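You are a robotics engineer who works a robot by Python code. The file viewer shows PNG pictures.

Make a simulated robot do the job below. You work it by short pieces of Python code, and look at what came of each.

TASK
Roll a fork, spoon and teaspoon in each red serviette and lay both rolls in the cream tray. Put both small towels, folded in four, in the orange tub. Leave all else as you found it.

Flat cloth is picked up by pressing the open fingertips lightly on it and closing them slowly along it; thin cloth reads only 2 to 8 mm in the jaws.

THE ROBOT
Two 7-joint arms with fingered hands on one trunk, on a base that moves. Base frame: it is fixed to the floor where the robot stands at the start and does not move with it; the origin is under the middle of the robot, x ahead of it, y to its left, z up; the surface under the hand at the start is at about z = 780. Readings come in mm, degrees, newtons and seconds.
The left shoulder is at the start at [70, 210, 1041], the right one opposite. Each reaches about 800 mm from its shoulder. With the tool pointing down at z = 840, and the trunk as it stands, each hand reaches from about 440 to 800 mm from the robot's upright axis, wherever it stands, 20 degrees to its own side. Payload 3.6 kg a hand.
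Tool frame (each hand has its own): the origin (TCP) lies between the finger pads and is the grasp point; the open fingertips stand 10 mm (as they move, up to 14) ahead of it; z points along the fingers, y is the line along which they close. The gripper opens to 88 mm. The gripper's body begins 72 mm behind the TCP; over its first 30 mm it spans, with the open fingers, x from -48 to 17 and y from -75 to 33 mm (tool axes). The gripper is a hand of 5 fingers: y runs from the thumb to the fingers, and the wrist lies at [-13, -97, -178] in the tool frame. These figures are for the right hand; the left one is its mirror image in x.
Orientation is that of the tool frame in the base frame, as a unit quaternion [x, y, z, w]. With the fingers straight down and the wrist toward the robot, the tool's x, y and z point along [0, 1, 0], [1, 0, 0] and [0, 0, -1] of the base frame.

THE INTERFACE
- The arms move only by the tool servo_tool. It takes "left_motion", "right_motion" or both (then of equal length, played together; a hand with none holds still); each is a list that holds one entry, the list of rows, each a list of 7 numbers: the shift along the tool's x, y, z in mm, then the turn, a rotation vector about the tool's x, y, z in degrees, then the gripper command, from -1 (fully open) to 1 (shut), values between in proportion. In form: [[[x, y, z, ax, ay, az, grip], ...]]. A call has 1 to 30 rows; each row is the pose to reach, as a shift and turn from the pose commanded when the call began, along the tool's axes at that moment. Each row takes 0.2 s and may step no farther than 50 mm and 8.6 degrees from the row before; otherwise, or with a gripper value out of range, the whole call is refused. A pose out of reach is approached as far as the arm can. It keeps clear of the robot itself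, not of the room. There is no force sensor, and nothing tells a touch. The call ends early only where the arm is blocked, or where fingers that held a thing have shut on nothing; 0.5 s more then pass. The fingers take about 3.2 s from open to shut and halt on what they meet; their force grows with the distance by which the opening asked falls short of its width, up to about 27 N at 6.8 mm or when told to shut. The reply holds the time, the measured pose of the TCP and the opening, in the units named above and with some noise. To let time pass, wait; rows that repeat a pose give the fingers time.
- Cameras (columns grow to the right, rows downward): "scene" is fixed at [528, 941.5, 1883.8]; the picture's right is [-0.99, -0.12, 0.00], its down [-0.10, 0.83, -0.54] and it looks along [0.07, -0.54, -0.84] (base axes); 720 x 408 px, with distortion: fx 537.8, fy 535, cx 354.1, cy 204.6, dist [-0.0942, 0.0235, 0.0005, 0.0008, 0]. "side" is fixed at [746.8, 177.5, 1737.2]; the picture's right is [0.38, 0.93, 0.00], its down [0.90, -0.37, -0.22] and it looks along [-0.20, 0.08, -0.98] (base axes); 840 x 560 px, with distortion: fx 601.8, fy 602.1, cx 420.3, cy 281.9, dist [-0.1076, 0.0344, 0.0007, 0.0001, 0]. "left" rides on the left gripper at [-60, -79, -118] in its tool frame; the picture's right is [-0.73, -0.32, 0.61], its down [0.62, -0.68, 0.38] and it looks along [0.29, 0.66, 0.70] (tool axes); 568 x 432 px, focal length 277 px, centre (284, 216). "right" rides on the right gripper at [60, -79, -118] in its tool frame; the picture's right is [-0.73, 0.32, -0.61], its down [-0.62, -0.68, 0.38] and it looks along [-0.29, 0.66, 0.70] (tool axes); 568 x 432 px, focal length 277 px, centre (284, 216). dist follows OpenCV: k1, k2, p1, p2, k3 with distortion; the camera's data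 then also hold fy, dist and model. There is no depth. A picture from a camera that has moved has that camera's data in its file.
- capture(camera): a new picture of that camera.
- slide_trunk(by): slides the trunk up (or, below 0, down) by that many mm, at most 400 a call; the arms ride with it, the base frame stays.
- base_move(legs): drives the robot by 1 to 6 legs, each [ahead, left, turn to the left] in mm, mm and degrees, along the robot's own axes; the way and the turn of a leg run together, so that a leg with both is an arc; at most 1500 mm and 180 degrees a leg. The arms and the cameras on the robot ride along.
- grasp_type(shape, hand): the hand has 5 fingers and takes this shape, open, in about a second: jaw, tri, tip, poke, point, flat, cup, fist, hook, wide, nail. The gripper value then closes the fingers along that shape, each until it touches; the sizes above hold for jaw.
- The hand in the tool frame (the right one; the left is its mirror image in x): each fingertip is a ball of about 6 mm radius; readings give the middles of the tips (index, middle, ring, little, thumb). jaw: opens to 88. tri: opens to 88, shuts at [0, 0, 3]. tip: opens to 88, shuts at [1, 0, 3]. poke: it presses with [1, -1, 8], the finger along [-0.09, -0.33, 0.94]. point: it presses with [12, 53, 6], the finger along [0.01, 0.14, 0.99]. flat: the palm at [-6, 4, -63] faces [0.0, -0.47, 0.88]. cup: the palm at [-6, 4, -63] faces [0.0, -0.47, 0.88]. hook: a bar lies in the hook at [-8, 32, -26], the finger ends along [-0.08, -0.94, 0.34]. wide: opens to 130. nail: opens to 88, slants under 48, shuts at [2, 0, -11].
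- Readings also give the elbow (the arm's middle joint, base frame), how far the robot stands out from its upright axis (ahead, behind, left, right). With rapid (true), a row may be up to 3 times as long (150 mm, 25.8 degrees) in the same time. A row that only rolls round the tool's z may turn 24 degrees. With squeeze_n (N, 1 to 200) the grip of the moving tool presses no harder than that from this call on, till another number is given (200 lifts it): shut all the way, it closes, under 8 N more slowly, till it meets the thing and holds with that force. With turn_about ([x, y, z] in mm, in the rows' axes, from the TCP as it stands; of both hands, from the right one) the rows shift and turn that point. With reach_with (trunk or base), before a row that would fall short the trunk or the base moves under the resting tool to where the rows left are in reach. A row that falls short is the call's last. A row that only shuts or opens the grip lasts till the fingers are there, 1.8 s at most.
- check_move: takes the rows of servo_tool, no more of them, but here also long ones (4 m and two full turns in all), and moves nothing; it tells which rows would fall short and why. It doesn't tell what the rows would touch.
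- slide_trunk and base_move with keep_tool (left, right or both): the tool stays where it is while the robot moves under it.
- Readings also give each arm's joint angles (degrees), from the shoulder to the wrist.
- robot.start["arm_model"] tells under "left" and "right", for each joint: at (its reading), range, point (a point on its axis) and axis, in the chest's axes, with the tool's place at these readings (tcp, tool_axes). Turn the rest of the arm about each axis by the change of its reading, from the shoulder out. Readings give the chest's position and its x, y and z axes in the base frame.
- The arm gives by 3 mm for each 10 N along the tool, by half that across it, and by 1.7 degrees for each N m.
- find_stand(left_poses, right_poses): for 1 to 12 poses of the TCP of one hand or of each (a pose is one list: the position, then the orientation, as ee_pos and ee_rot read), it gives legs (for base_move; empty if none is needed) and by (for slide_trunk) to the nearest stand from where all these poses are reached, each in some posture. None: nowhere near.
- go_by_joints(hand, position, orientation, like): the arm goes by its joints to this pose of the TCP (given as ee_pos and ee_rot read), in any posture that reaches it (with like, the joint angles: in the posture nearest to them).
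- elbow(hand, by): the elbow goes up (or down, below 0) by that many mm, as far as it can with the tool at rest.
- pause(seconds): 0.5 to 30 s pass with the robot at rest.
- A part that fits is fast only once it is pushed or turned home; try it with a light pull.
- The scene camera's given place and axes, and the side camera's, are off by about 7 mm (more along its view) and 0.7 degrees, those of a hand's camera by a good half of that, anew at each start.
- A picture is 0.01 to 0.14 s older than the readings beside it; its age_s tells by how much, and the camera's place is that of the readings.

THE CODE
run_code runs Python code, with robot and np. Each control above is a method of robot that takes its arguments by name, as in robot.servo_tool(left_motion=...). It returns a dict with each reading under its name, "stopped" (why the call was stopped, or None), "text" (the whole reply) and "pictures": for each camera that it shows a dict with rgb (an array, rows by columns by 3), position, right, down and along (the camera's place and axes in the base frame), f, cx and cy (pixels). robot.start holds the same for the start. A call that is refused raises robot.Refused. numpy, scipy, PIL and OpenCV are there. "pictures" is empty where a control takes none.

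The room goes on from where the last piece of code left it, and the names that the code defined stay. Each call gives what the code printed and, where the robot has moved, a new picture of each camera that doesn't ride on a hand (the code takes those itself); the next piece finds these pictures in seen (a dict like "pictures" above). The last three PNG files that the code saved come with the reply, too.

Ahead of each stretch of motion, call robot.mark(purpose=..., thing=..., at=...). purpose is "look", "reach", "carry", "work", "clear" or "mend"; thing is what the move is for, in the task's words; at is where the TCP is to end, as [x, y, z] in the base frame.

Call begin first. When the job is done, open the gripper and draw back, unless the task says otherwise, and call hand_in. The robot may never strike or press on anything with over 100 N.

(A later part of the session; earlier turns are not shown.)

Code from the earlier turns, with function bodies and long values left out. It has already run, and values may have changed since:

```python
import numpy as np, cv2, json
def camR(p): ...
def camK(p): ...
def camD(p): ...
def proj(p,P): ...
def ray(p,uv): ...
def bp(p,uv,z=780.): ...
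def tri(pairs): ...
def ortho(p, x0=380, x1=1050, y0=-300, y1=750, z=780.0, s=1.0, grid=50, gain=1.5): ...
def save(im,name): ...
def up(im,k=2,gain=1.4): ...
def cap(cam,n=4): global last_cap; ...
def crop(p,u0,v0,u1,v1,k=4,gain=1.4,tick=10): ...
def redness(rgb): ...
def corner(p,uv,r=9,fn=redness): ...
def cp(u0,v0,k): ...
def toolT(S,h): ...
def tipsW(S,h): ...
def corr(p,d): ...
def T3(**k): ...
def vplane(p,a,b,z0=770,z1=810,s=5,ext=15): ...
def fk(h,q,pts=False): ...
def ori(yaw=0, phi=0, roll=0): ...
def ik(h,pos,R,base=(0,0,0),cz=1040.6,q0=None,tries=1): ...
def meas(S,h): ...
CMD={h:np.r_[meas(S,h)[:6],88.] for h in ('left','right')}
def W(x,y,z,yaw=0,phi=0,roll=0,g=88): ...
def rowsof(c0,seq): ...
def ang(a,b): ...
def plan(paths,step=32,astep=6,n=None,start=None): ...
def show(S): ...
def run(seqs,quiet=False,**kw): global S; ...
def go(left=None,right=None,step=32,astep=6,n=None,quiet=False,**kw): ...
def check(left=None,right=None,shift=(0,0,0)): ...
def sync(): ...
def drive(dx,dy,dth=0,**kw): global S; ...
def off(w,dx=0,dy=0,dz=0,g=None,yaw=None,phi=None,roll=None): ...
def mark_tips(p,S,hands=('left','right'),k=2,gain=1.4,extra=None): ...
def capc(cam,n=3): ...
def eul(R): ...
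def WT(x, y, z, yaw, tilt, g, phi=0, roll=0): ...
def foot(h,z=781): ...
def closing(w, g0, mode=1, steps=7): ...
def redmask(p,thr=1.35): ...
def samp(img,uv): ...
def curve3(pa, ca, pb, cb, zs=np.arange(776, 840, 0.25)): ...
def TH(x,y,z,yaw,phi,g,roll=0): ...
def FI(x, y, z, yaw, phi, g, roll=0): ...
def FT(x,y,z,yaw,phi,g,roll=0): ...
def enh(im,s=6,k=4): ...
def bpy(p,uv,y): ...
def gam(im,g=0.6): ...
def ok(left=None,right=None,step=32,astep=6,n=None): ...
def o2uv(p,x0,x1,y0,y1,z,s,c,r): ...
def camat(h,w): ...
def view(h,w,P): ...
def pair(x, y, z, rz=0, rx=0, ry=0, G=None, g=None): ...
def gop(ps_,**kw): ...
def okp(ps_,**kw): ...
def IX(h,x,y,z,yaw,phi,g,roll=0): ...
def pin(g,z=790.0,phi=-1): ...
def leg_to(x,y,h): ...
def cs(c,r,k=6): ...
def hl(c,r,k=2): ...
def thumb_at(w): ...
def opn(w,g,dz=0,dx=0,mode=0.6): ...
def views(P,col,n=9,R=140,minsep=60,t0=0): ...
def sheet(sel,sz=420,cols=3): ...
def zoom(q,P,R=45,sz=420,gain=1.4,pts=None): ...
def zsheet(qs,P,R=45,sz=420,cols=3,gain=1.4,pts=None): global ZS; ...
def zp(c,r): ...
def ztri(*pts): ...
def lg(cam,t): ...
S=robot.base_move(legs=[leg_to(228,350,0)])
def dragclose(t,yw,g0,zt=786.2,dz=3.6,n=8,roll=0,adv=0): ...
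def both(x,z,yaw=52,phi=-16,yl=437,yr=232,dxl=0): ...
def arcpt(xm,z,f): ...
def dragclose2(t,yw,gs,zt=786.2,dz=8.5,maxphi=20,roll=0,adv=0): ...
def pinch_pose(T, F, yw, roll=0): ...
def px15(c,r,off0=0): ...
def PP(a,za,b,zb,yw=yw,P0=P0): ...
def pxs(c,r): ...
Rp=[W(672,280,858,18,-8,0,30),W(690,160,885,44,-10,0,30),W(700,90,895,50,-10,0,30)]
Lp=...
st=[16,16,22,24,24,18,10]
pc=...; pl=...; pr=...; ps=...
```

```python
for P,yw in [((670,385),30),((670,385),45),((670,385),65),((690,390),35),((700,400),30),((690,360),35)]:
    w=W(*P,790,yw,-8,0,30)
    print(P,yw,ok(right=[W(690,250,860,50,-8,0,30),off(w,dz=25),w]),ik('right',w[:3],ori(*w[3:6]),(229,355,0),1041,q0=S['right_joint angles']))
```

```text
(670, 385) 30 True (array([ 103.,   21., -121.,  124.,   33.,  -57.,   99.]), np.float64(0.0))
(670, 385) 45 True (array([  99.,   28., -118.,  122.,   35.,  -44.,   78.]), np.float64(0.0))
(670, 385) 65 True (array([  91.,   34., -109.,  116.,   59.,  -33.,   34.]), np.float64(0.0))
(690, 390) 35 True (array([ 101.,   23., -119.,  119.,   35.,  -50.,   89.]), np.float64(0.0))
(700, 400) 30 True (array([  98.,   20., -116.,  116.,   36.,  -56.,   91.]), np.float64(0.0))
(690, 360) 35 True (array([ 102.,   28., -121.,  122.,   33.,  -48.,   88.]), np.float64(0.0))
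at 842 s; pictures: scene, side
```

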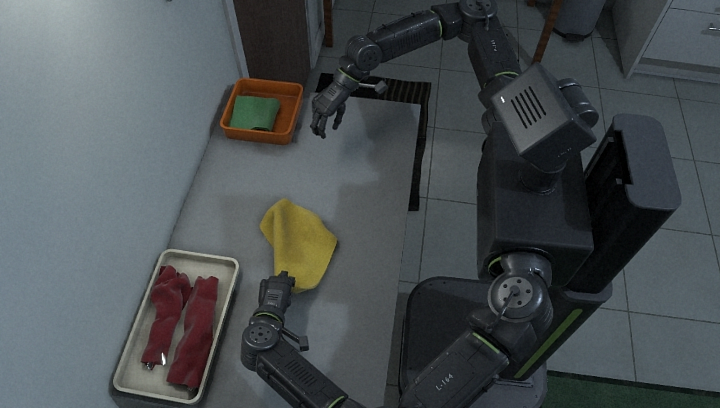

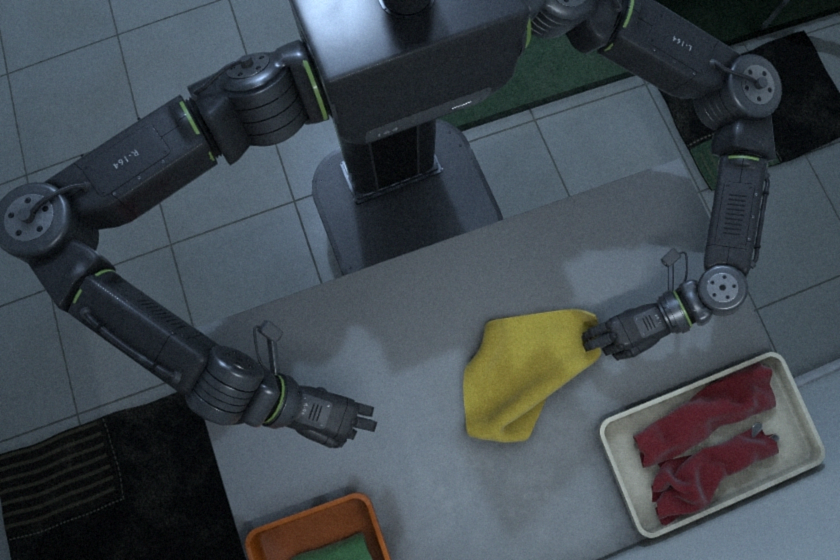

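```python
Lp=[W(748,495,815,-91,-26,0,0),W(772,545,822,-93,-26,0,0),W(785,578,812,-94,-27,0,0)]
Rp=[W(698,120,892,50,-10,0,30),W(690,210,878,48,-9,0,30),W(682,275,862,45,-8,0,30)]
if ok(left=Lp,right=Rp,step=[20,34,26]):
    go(left=Lp,right=Rp,step=[16,26,20],squeeze_n=14)
    ps=capc('side'); pc=capc('scene'); pr=capc('right'); pl=capc('left')
    save(np.hstack([up(pr['rgb'],1.5,1.3),up(pl['rgb'],1.5,1.3)]),'c.png')
    save(np.hstack([ortho(ps,620,920,280,640,785,2.3,grid=20,gain=1.3),ortho(pc,620,920,280,640,785,2.3,grid=20,gain=1.2)]),'b.png')
```

```text
left: [785.6, 578.1, 811.6, -93.8, -26.9, -0.2, 7.7] err [0.6, 0.1, -0.4, 0.2, 0.1, -0.2] j [74, 47, -82, 57, 148, -80, -96]
 right: [681.9, 275.3, 861.4, 45.1, -7.8, 0.3, 31.5] err [-0.1, 0.3, -0.6, 0.1, 0.2, 0.3] j [112, 51, -118, 129, 60, -37, 50]
 t 845.3 base [229.1, 355.0, -0.1] chest z 1041.0 stopped: None
at 845 s; pictures: scene, side, c.png, b.png
```

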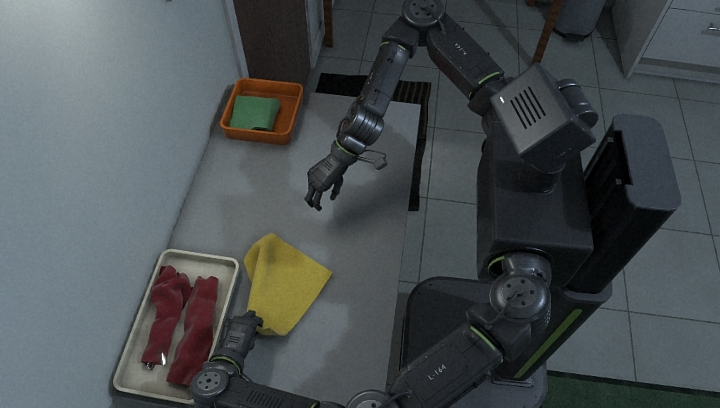

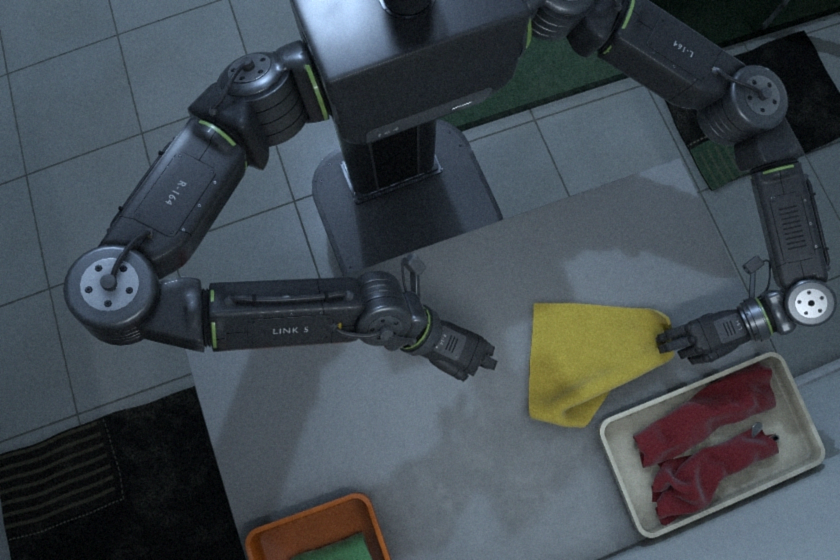

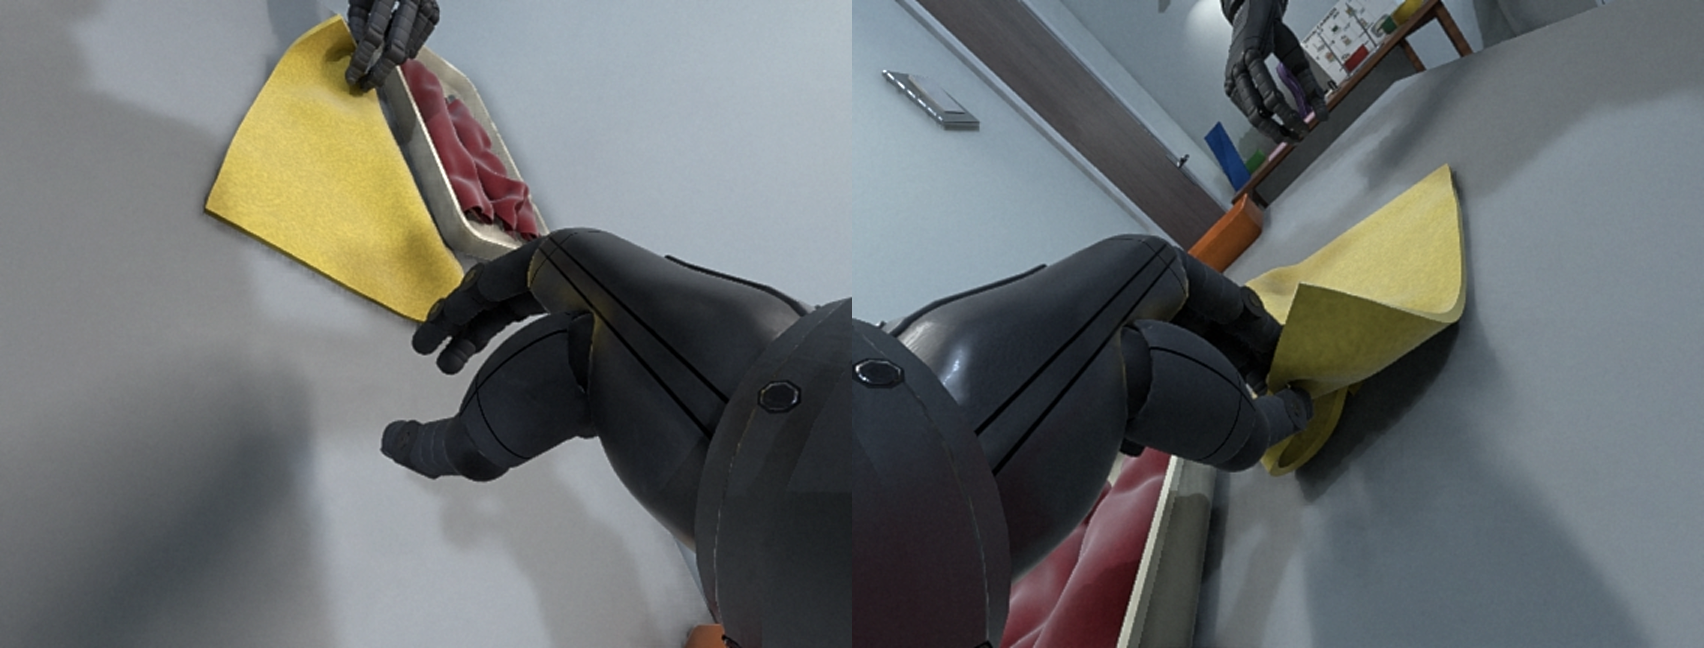

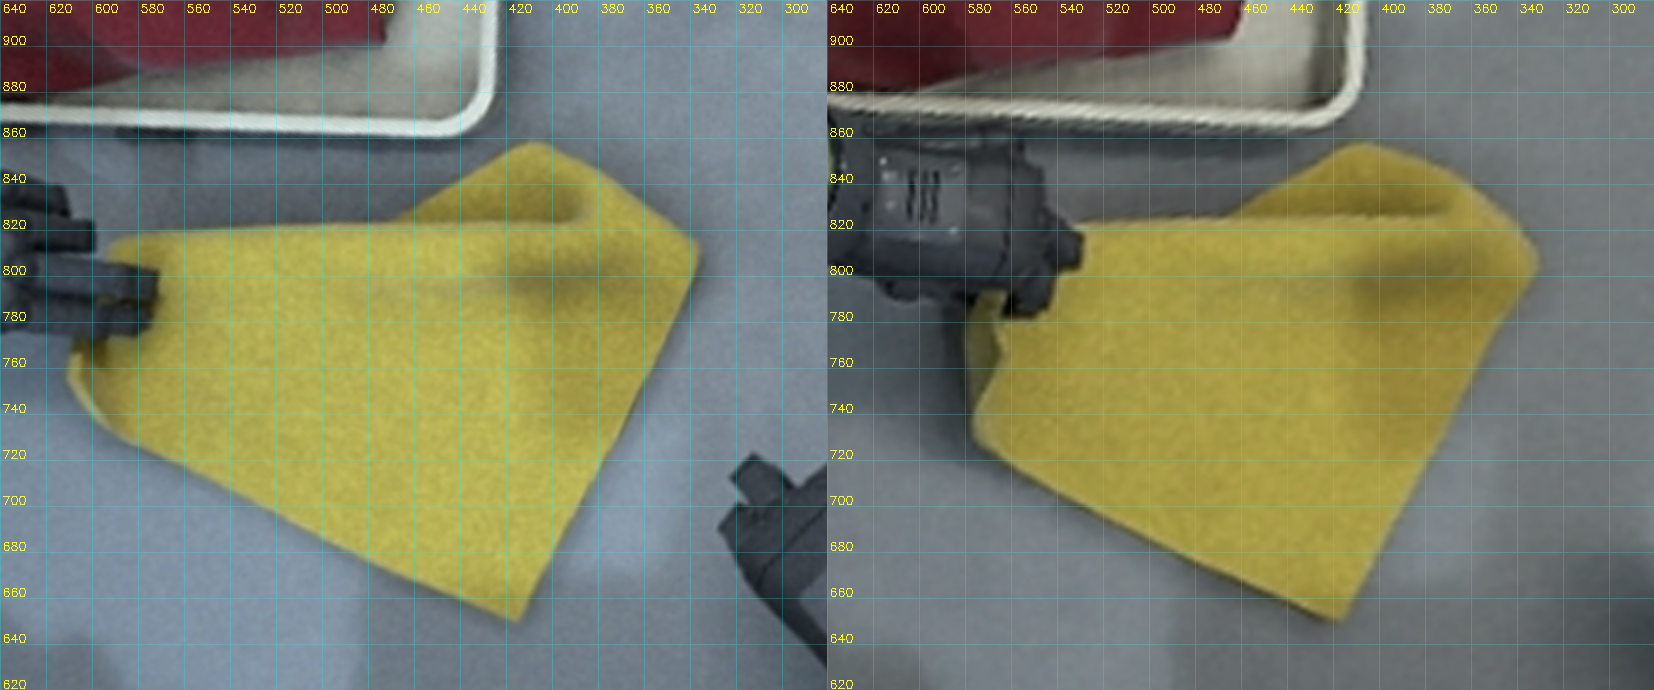

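```python
w=off(CMD['left'],dz=-12,dy=6,dx=-3,yaw=-92,phi=-24)
seq=[w,opn(w,14,0,0,1),opn(w,24,0,0,1),off(opn(w,32,2,0,1),dy=8),off(opn(w,34,8,0,1),dy=20)]
Lp=[off(seq[-1],dz=22,dy=10,dx=-10,yaw=-86,phi=-18),W(742,622,838,-70,-10,0,30)]
if ok(left=seq+Lp,step=40):
    robot.mark(purpose='mend',thing='yellow towel, its corner',at=[745,612,790])
    go(left=[w],step=8,quiet=True)
    run({'left':np.array(seq[1:])},quiet=True)
    go(left=Lp,step=[14,16])
    ps=capc('side'); pc=capc('scene'); pr=capc('right'); pl=capc('left')
    save(zsheet([pl,pr,ps],[750,605,790],R=70,sz=560,cols=3,gain=1.4),'a.png')
    save(np.hstack([ortho(ps,620,920,300,660,785,2.3,grid=20,gain=1.3),ortho(pl,620,920,300,660,785,2.3,grid=20,gain=1.2)]),'b.png')
```

```text
left: [742.1, 622.6, 837.4, -69.8, -10.0, -0.2, 29.8] err [0.1, 0.6, -0.6, 0.2, 0.0, -0.2] j [98, 68, -108, 93, 135, -51, -65]
 right: [682.0, 275.7, 861.7, 45.1, -7.8, 0.3, 31.5] err [0.0, 0.7, -0.3, 0.1, 0.2, 0.3] j [112, 51, -118, 129, 60, -37, 50]
 t 849.1 base [229.1, 355.0, -0.2] chest z 1040.3 stopped: None
at 849 s; pictures: scene, side, a.png, b.png
```

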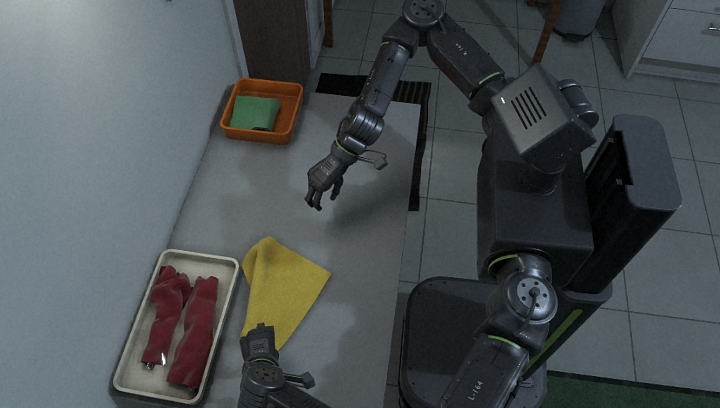

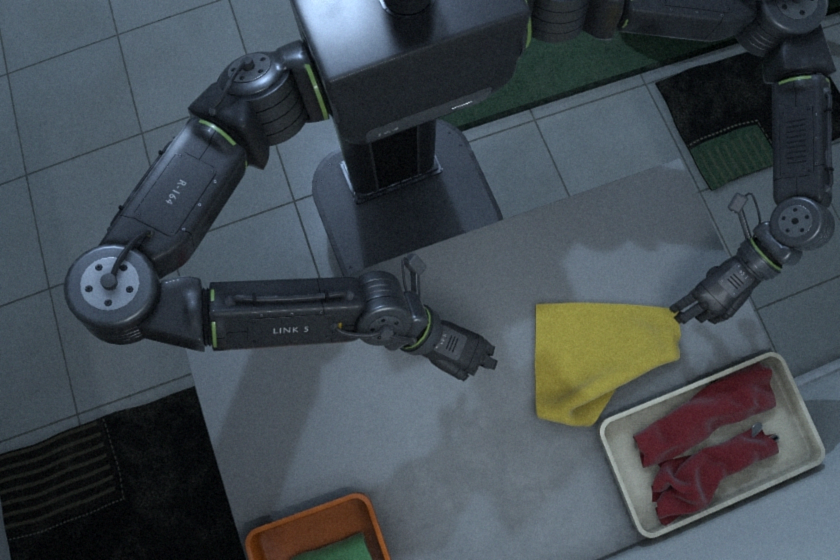

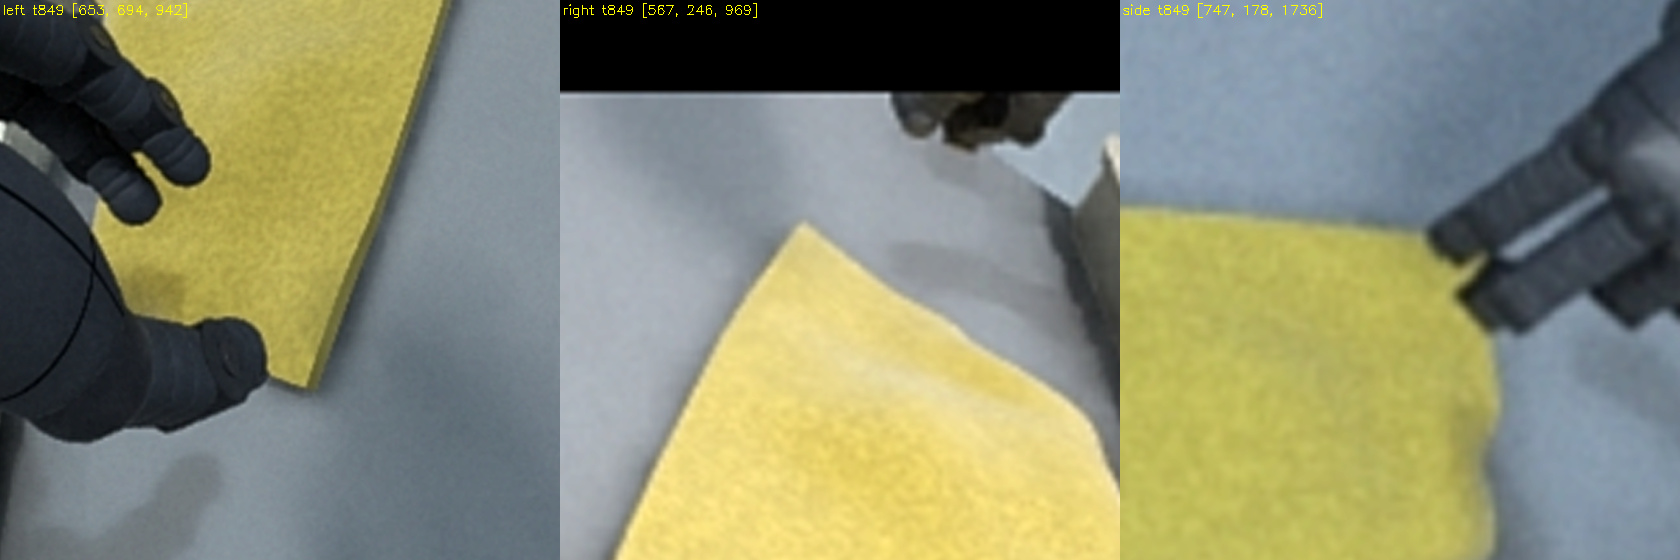

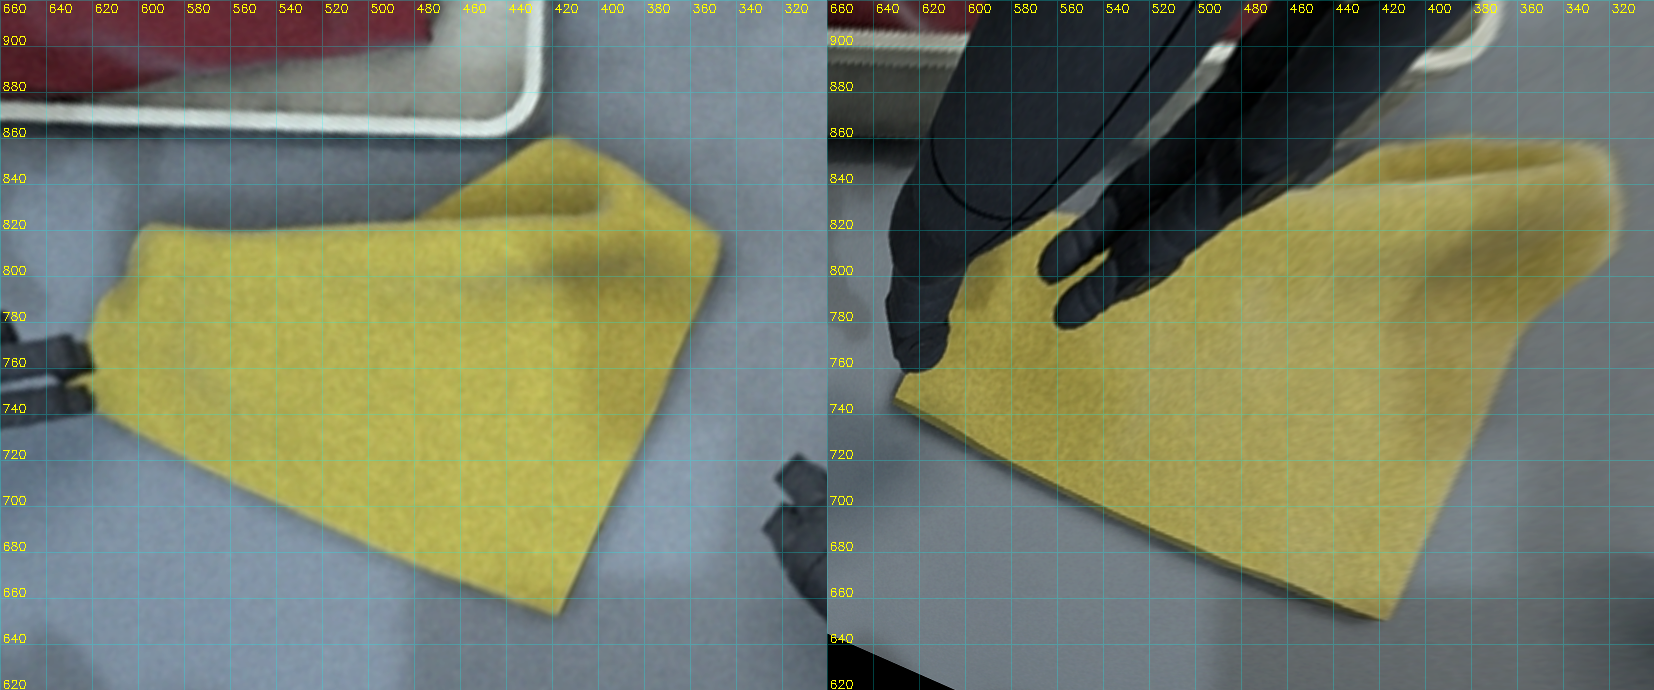

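```python
E=ztri((309,387),(804,223)); print(E)
save(zsheet([ps,pr,pl],[652,417,785],R=30,sz=450,cols=3),'b.png')
def cornerplan(C,yw,lat=0,back=7):
    u=np.array([np.cos(np.radians(yw)),np.sin(np.radians(yw))]); v=np.array([-u[1],u[0]])
    t=np.array(C[:2])-back*u+lat*v
    return TH(*t,786.2,yw,-np.degrees(np.arcsin(3.6/42.3)),30),dragclose(t,yw,30,adv=4)
for yw in (25,32,38,45):
    w0,cl=cornerplan([652,417],yw,-3)
    print(yw,ok(right=[W(672,380,835,yw+3,-6,0,30),off(w0,dz=10),w0,cl[3],cl[-1]],step=[30,20,8,4,4]),ik('right',cl[-1][:3],ori(*cl[-1][3:6]),(229,355,0),1041,q0=S['right_joint angles']))
```

```text
(array([747.5, 630.7, 785.5]), array([1.1, 1.1]))
25 True (array([ 101.,   13., -119.,  123.,   32.,  -67.,  108.]), np.float64(0.0))
32 True (array([  95.,   19., -113.,  124.,   30.,  -64.,   94.]), np.float64(0.0))
38 True (array([  90.,   23., -109.,  123.,   30.,  -60.,   84.]), np.float64(0.0))
45 True (array([  87.,   26., -106.,  122.,   32.,  -54.,   73.]), np.float64(0.0))
at 849 s; pictures: scene, side, b.png
```

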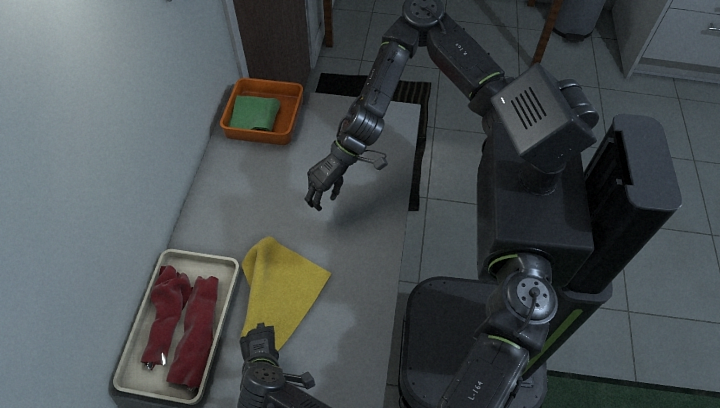

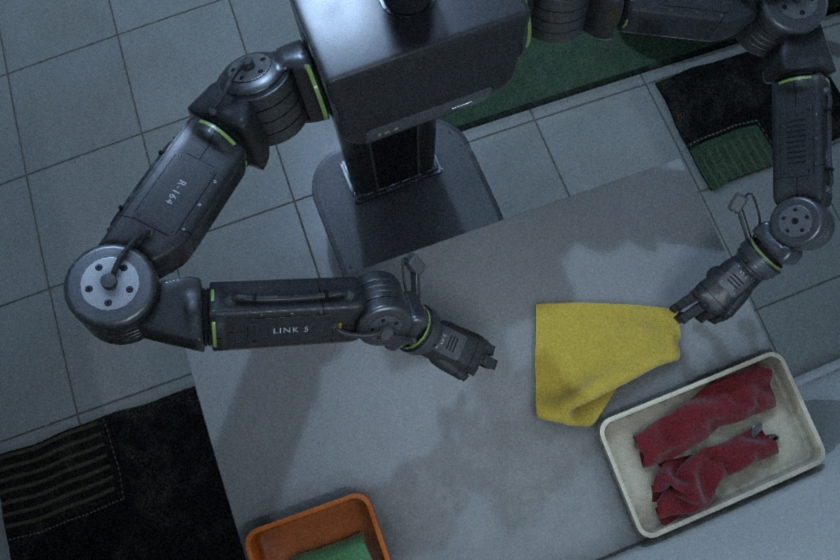

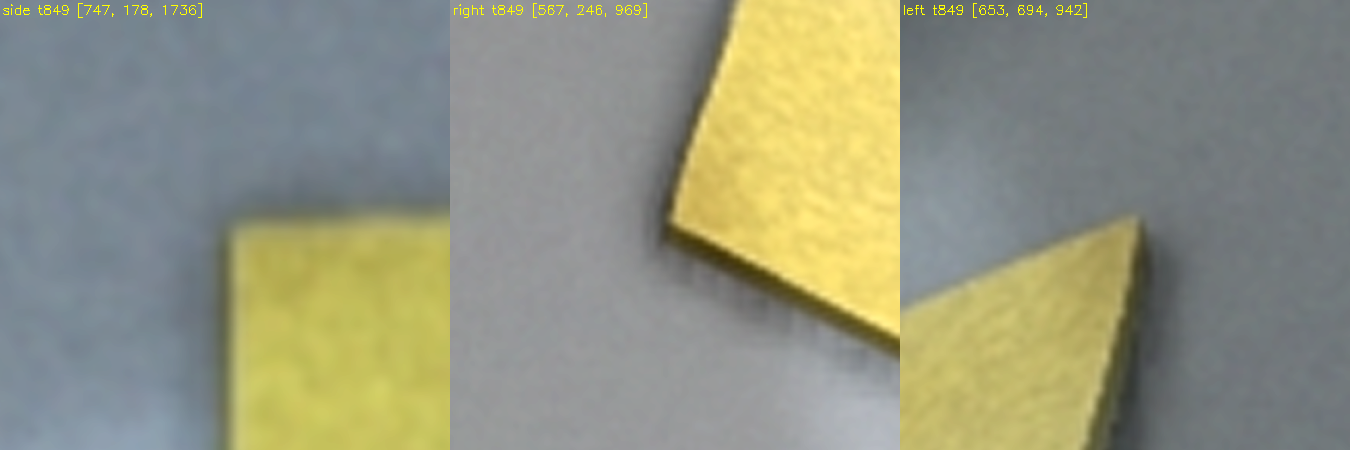

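```python
w0,cl=cornerplan(E[0],-69,0)
go(left=[off(w0,dz=20,dy=3),off(w0,dz=6),w0],step=[16,12,6],quiet=True,squeeze_n=12)
run({'left':np.array(cl+[cl[-1]])},squeeze_n=12)
Lp=[off(cl[-1],dz=10,dx=-4,dy=-8),W(730,600,822,-66,-14,0,0)]
Rp=[W(678,325,852,40,-7,0,30),W(668,412,828,30,-6,0,30)]
go(left=Lp,right=Rp,step=[22,30])
ps=capc('side'); pc=capc('scene'); pr=capc('right'); pl=capc('left')
save(np.vstack([zsheet([ps,pr,pl],CMD['left'][:3],R=40,sz=450,cols=3),zsheet([ps,pr,pl],[657,425,785],R=40,sz=450,cols=3)]),'b.png')
im=zsheet([ps,pr,pl],[657,425,785],R=40,sz=450,cols=3)
```

```text
left: [748.8, 628.3, 790.5, -68.9, -10.1, 0.1, 10.0] err [0.3, 0.2, 0.7, 0.1, 0.2, 0.1] j [90, 67, -106, 89, 136, -47, -71]
 right: [681.8, 275.6, 862.0, 45.1, -7.9, 0.3, 31.5] err [-0.2, 0.6, -0.0, 0.1, 0.1, 0.3] j [112, 51, -118, 129, 60, -37, 50]
 t 852.6 base [229.1, 355.0, -0.1] chest z 1040.3 stopped: None
 left: [730.6, 600.1, 822.2, -65.9, -14.0, -0.0, 8.7] err [0.6, 0.1, 0.2, 0.1, 0.0, -0.0] j [93, 71, -106, 101, 133, -41, -61]
 right: [668.1, 413.3, 827.8, 30.0, -6.0, -0.0, 31.5] err [0.1, 1.3, -0.2, 0.0, 0.0, -0.0] j [100, 19, -108, 121, 45, -63, 88]
 t 854.6 base [229.1, 355.0, -0.2] chest z 1040.4 stopped: None
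at 855 s; pictures: scene, side, b.png
```

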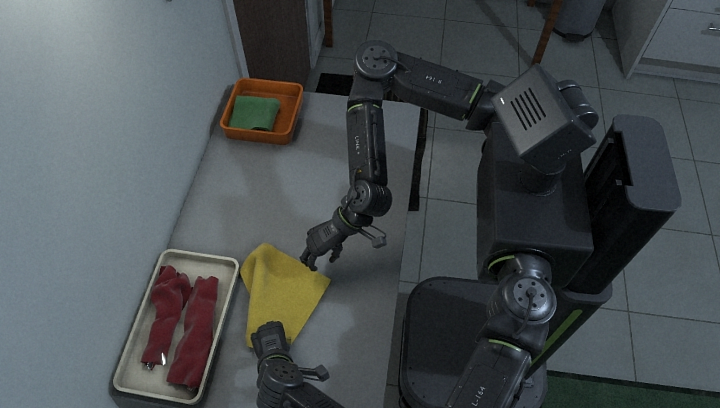

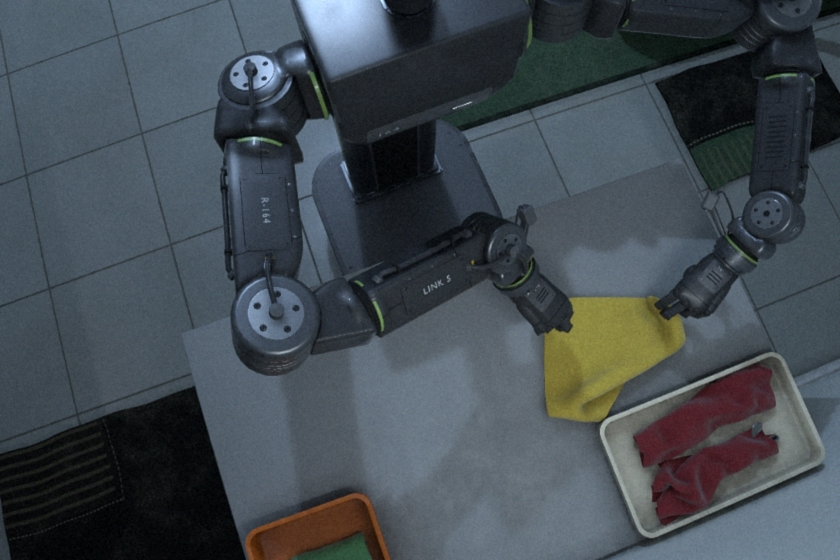

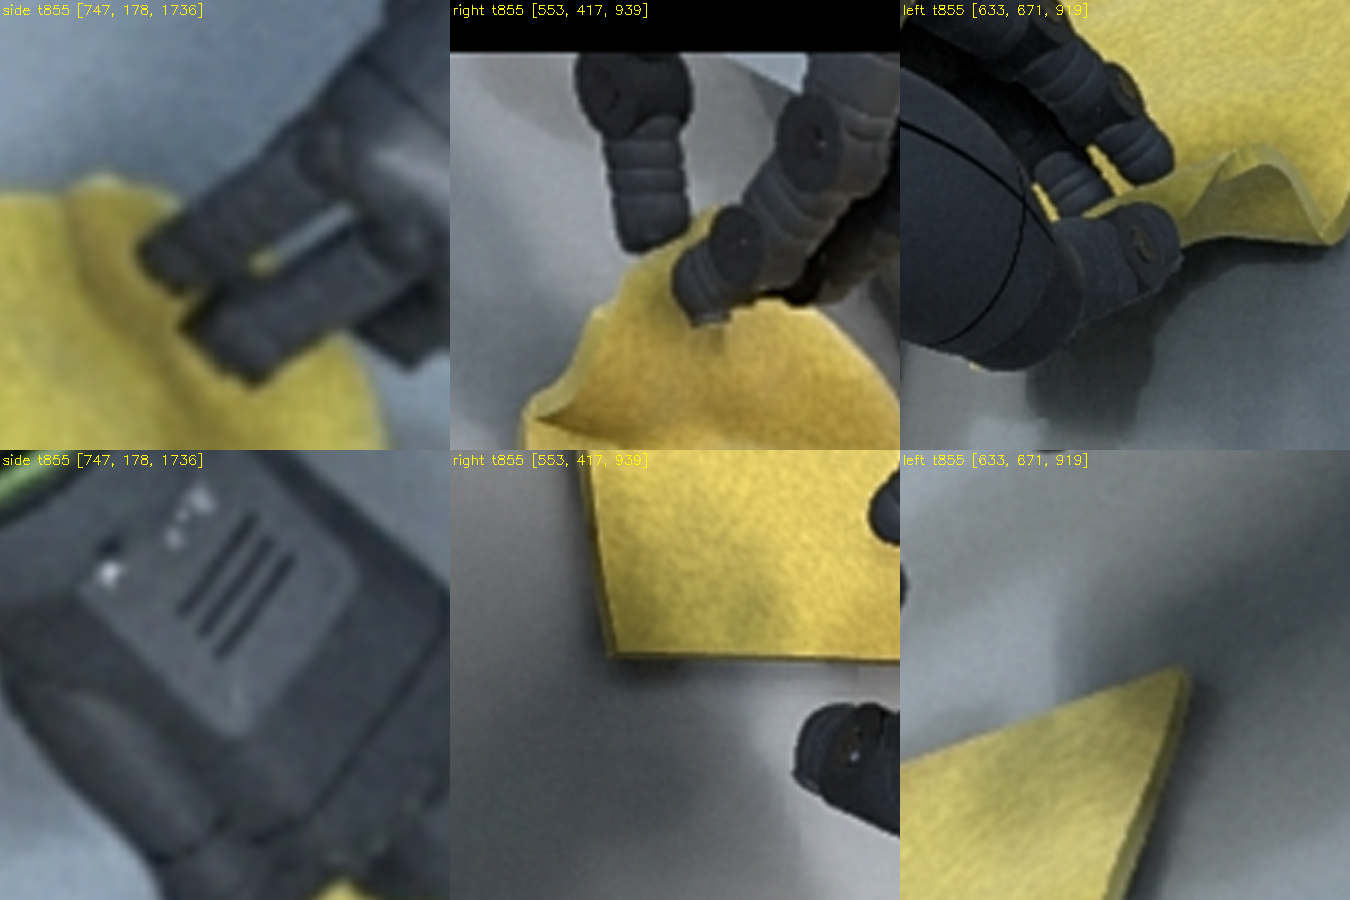

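```python
F=ztri((617,202),(1181,215)); print(F)
w0,cl=cornerplan(F[0],28,-1)
Rp=[off(w0,dz=18,dy=-3),off(w0,dz=6),w0]
print(w0.round(1),cl[-1].round(1))
if abs(F[0][2]-785)<4 and ok(right=Rp+[cl[3],cl[-1]],step=[18,12,6,4,4]):
    robot.mark(purpose='mend',thing='yellow towel, its second corner',at=list(cl[-1][:3]))
    go(right=Rp,step=[18,12,6],quiet=True,squeeze_n=12)
    run({'right':np.array(cl+[cl[-1]])},squeeze_n=12)
    pr=capc('right'); pl=capc('left')
    save(zsheet([pr,pl],CMD['right'][:3],R=45,sz=600,cols=2),'b.png')
```

```text
(array([648.5, 433. , 785.5]), array([0.1, 0.1]))
[661.3 438.7 790.5  28.   -4.9   0.   30. ] [651.4 433.4 789.8  28.  -10.2   0.    0. ]
 left: [730.5, 600.5, 822.0, -65.9, -14.1, 0.0, 8.7] err [0.5, 0.5, 0.0, 0.1, -0.1, 0.0] j [93, 71, -107, 100, 133, -41, -62]
 right: [651.7, 434.3, 790.8, 28.1, -9.8, -0.0, 7.1] err [0.3, 0.9, 1.0, 0.1, 0.4, -0.0] j [94, 14, -111, 121, 32, -70, 98]
 t 858.3 base [229.1, 355.0, -0.1] chest z 1041.9 stopped: None
at 858 s; pictures: scene, side, b.png
```

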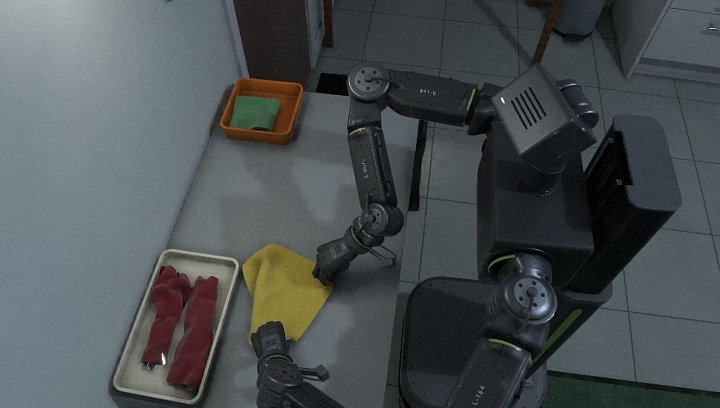

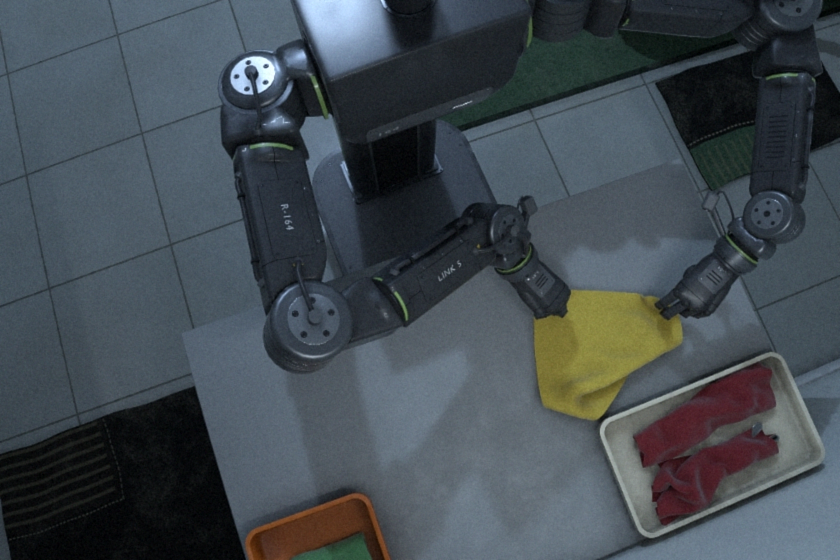

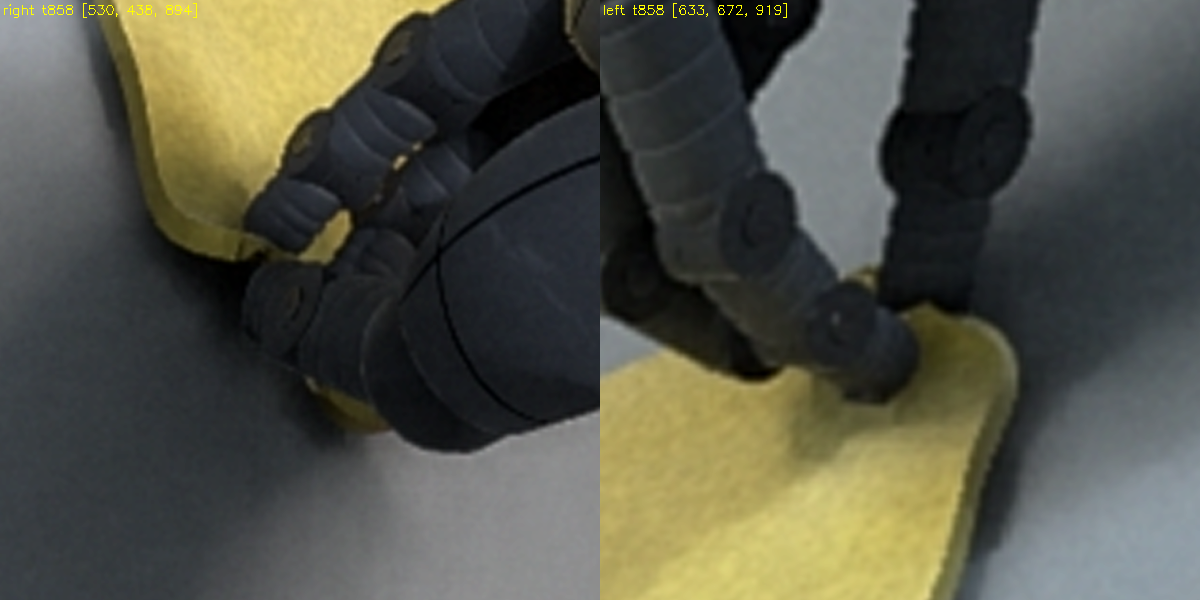

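```python
Lp=[W(716,590,835,-64,-15,0,0),W(690,510,900,-57,-16,0,0),W(672,420,975,-52,-16,0,0),W(668,392,1027,-52,-16,0,0)]
Rp=[W(655,415,822,34,-12,0,0),W(664,322,900,46,-15,0,0),W(668,228,975,52,-16,0,0),W(668,200,1027,52,-16,0,0)]
st=[14,30,28,15]
if ok(left=Lp,right=Rp,step=st):
    robot.mark(purpose='work',thing='yellow towel, hung open by two corners for the first fold',at=[668,200,1027])
    go(left=Lp,right=Rp,step=st)
    ps=capc('side',2); pc=capc('scene',2); pr=capc('right',2); pl=capc('left',2)
    save(np.hstack([up(pr['rgb'],1.5,1.4),up(pl['rgb'],1.5,1.4)]),'c.png')
    save(np.vstack([zsheet([pr,pl],CMD['right'][:3],R=40,sz=480,cols=2,gain=1.7),zsheet([pr,pl],CMD['left'][:3],R=40,sz=480,cols=2,gain=1.7)]),'b.png')
```

```text
time_s: 861.3
left_ee_pos: [674.4, 428.9, 964.4]
left_ee_rot: [0.938, 0.319, 0.043, 0.13]
left_grip_width: 8.7
left_shape: tri
left_fingertips: [[-6.9, 9.0, 3.1], [7.2, 9.0, 1.0], [21.1, -4.1, -54.9], [30.5, -3.5, -59.4], [-1.0, -4.9, 1.1]]
left_joint angles: [120.5, 58.6, -109.8, 129.6, 84.8, -35.4, 27.0]
left_elbow: [460.0, 808.0, 1125.0]
right_ee_pos: [667.9, 237.9, 963.8]
right_ee_rot: [0.324, 0.936, 0.132, 0.047]
right_grip_width: 0.0
right_shape: tri
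right_fingertips: [[6.5, 4.3, 4.1], [-8.2, 2.2, 2.9], [-21.4, -5.5, -49.5], [-29.9, -7.5, -55.2], [1.1, -1.9, 3.0]]
right_joint angles: [132.3, 63.2, -123.0, 131.2, 91.8, -31.0, 19.0]
right_elbow: [423.9, -122.0, 1137.0]
left joints allow a turn about the tool's z of: [110.0, -180.0]
right joints allow a turn about the tool's z of: [180.0, 0.0]
trunk travel left (down, up): [-576.0, 364.0]
robot x, y, heading: [229.1, 355.0, -0.1]
stands out: [490.0, 270.0, 520.0, 540.0]
chest position: [228.2, 350.6, 1040.4]
chest axes: [[1.0, -0.0025, -0.0022], [0.0025, 1.0, 0.0005], [0.0022, -0.0005, 1.0]]
stopped in row 13 (right hand): the held thing left the tool; the commanded pose is now the measured one
Traceback (most recent call last):
  File "code332", line 6, in <module>
    go(left=Lp,right=Rp,step=st)
    ~~^^^^^^^^^^^^^^^^^^^^^^^^^^
  File "code9", line 54, in go
    return run(plan(paths,step,astep,n),quiet,**kw)
  File "code9", line 49, in run
    raise Exception('stopped')
Exception: stopped
at 861 s; pictures: scene, side
```

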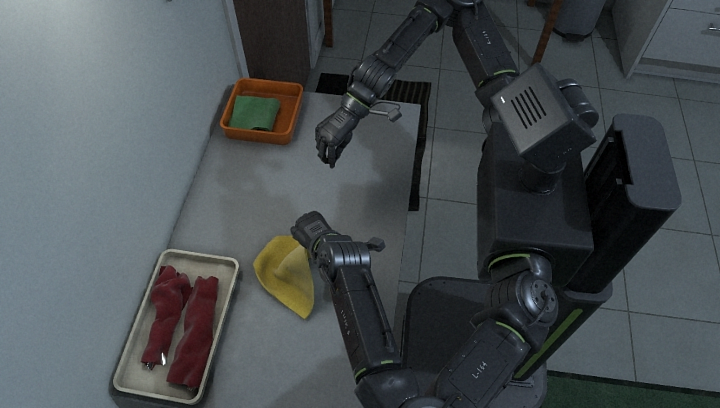

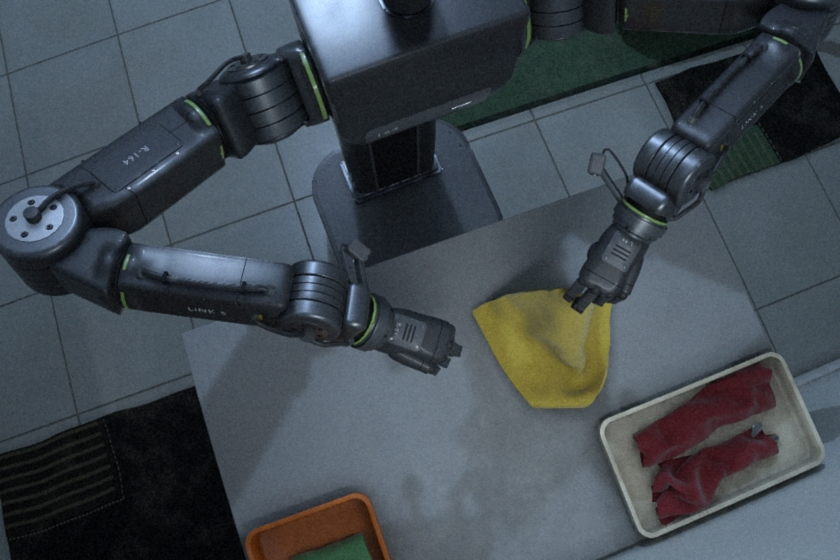

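```python
ps=capc('side'); pc=capc('scene'); pr=capc('right'); pl=capc('left')
save(np.hstack([up(pr['rgb'],1.5,1.4),up(pl['rgb'],1.5,1.4)]),'c.png')
save(np.hstack([ortho(ps,590,890,260,600,785,2.4,grid=20,gain=1.3),ortho(pc,590,890,260,600,785,2.4,grid=20,gain=1.2)]),'b.png')
print(CMD)
```

```text
{'left': array([674.4       , 428.9       , 964.4       , -52.45315713, -15.73679878,  -0.13013006,   0.        ]), 'right': array([667.9       , 237.9       , 963.8       ,  51.79318908, -16.10301961,  -0.14016139,   0.        ])}
at 865 s; pictures: c.png, b.png
```

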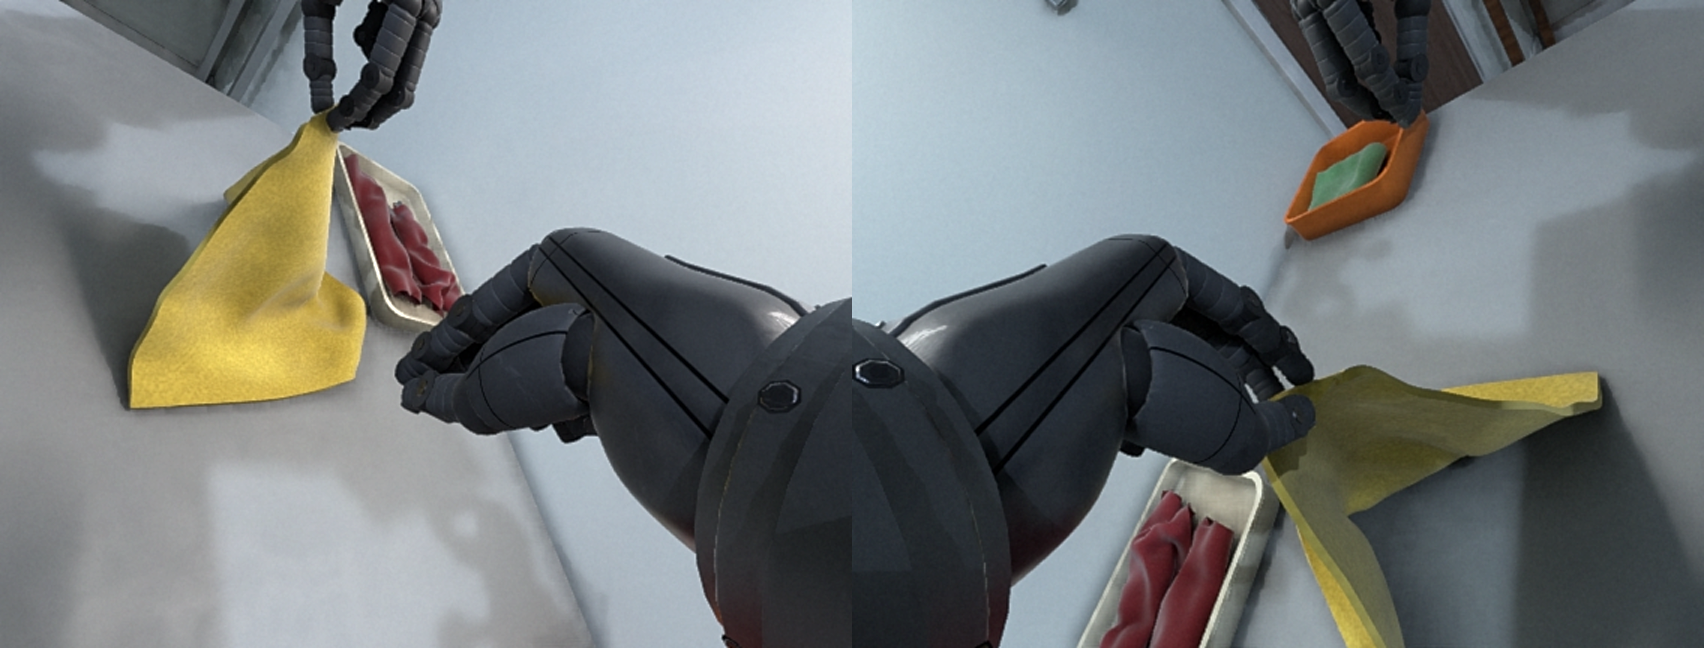

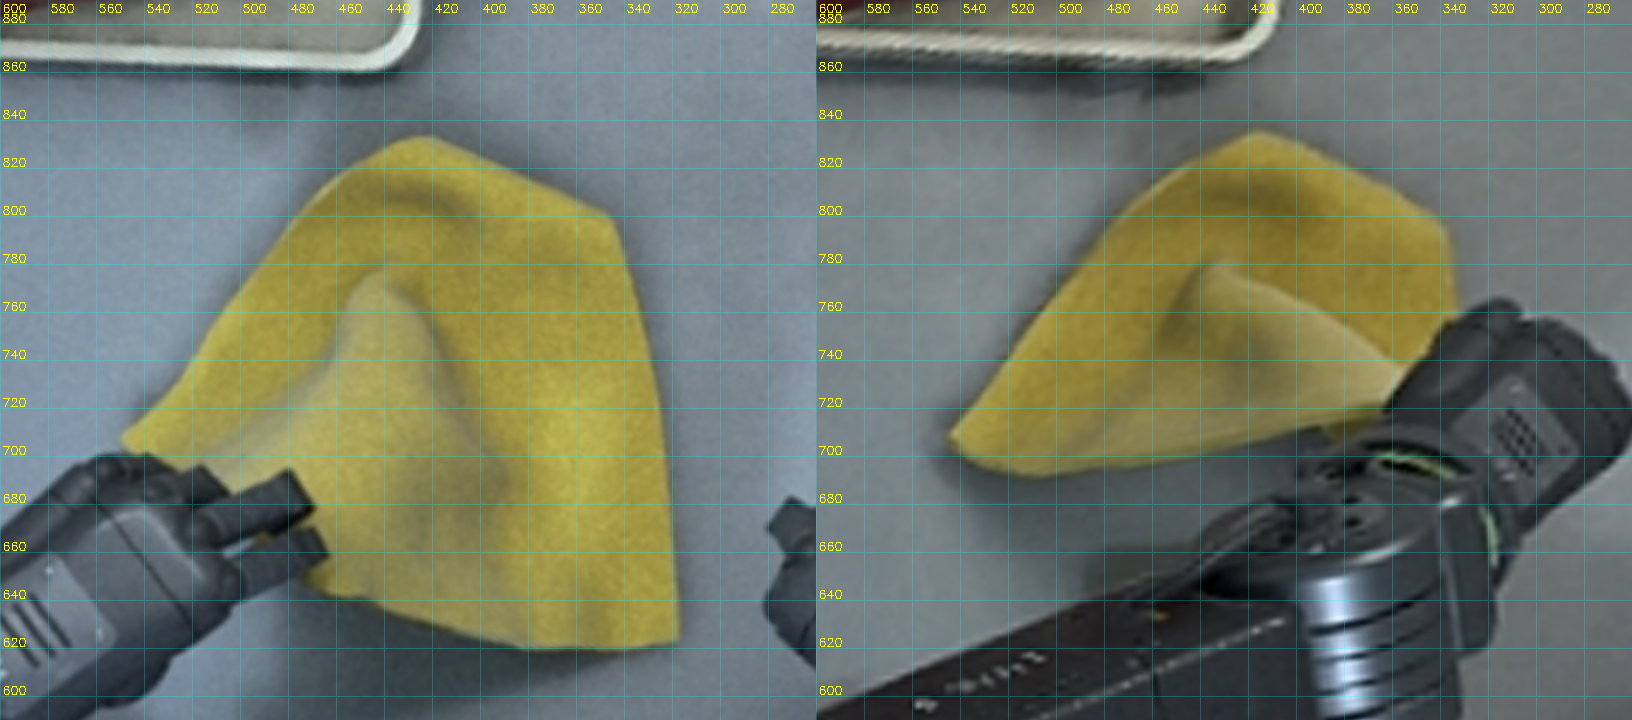

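```python
for yw in (40,50,60):
    w0,cl=cornerplan([623,317],yw,0)
    print(yw,ok(right=[W(650,290,880,yw,-10,0,30),off(w0,dz=20),w0,cl[3],cl[-1]],step=[30,20,8,4,4]),ik('right',cl[-1][:3],ori(*cl[-1][3:6]),(229,355,0),1041,q0=S['right_joint angles']))
```

```text
40 True (array([  97.,   43., -120.,  138.,   23.,  -53.,   83.]), np.float64(0.0))
50 True (array([  93.,   47., -115.,  136.,   30.,  -43.,   65.]), np.float64(0.0))
60 True (array([  86.,   51., -106.,  133.,   45.,  -37.,   41.]), np.float64(0.0))
at 867 s; pictures: scene, side
```

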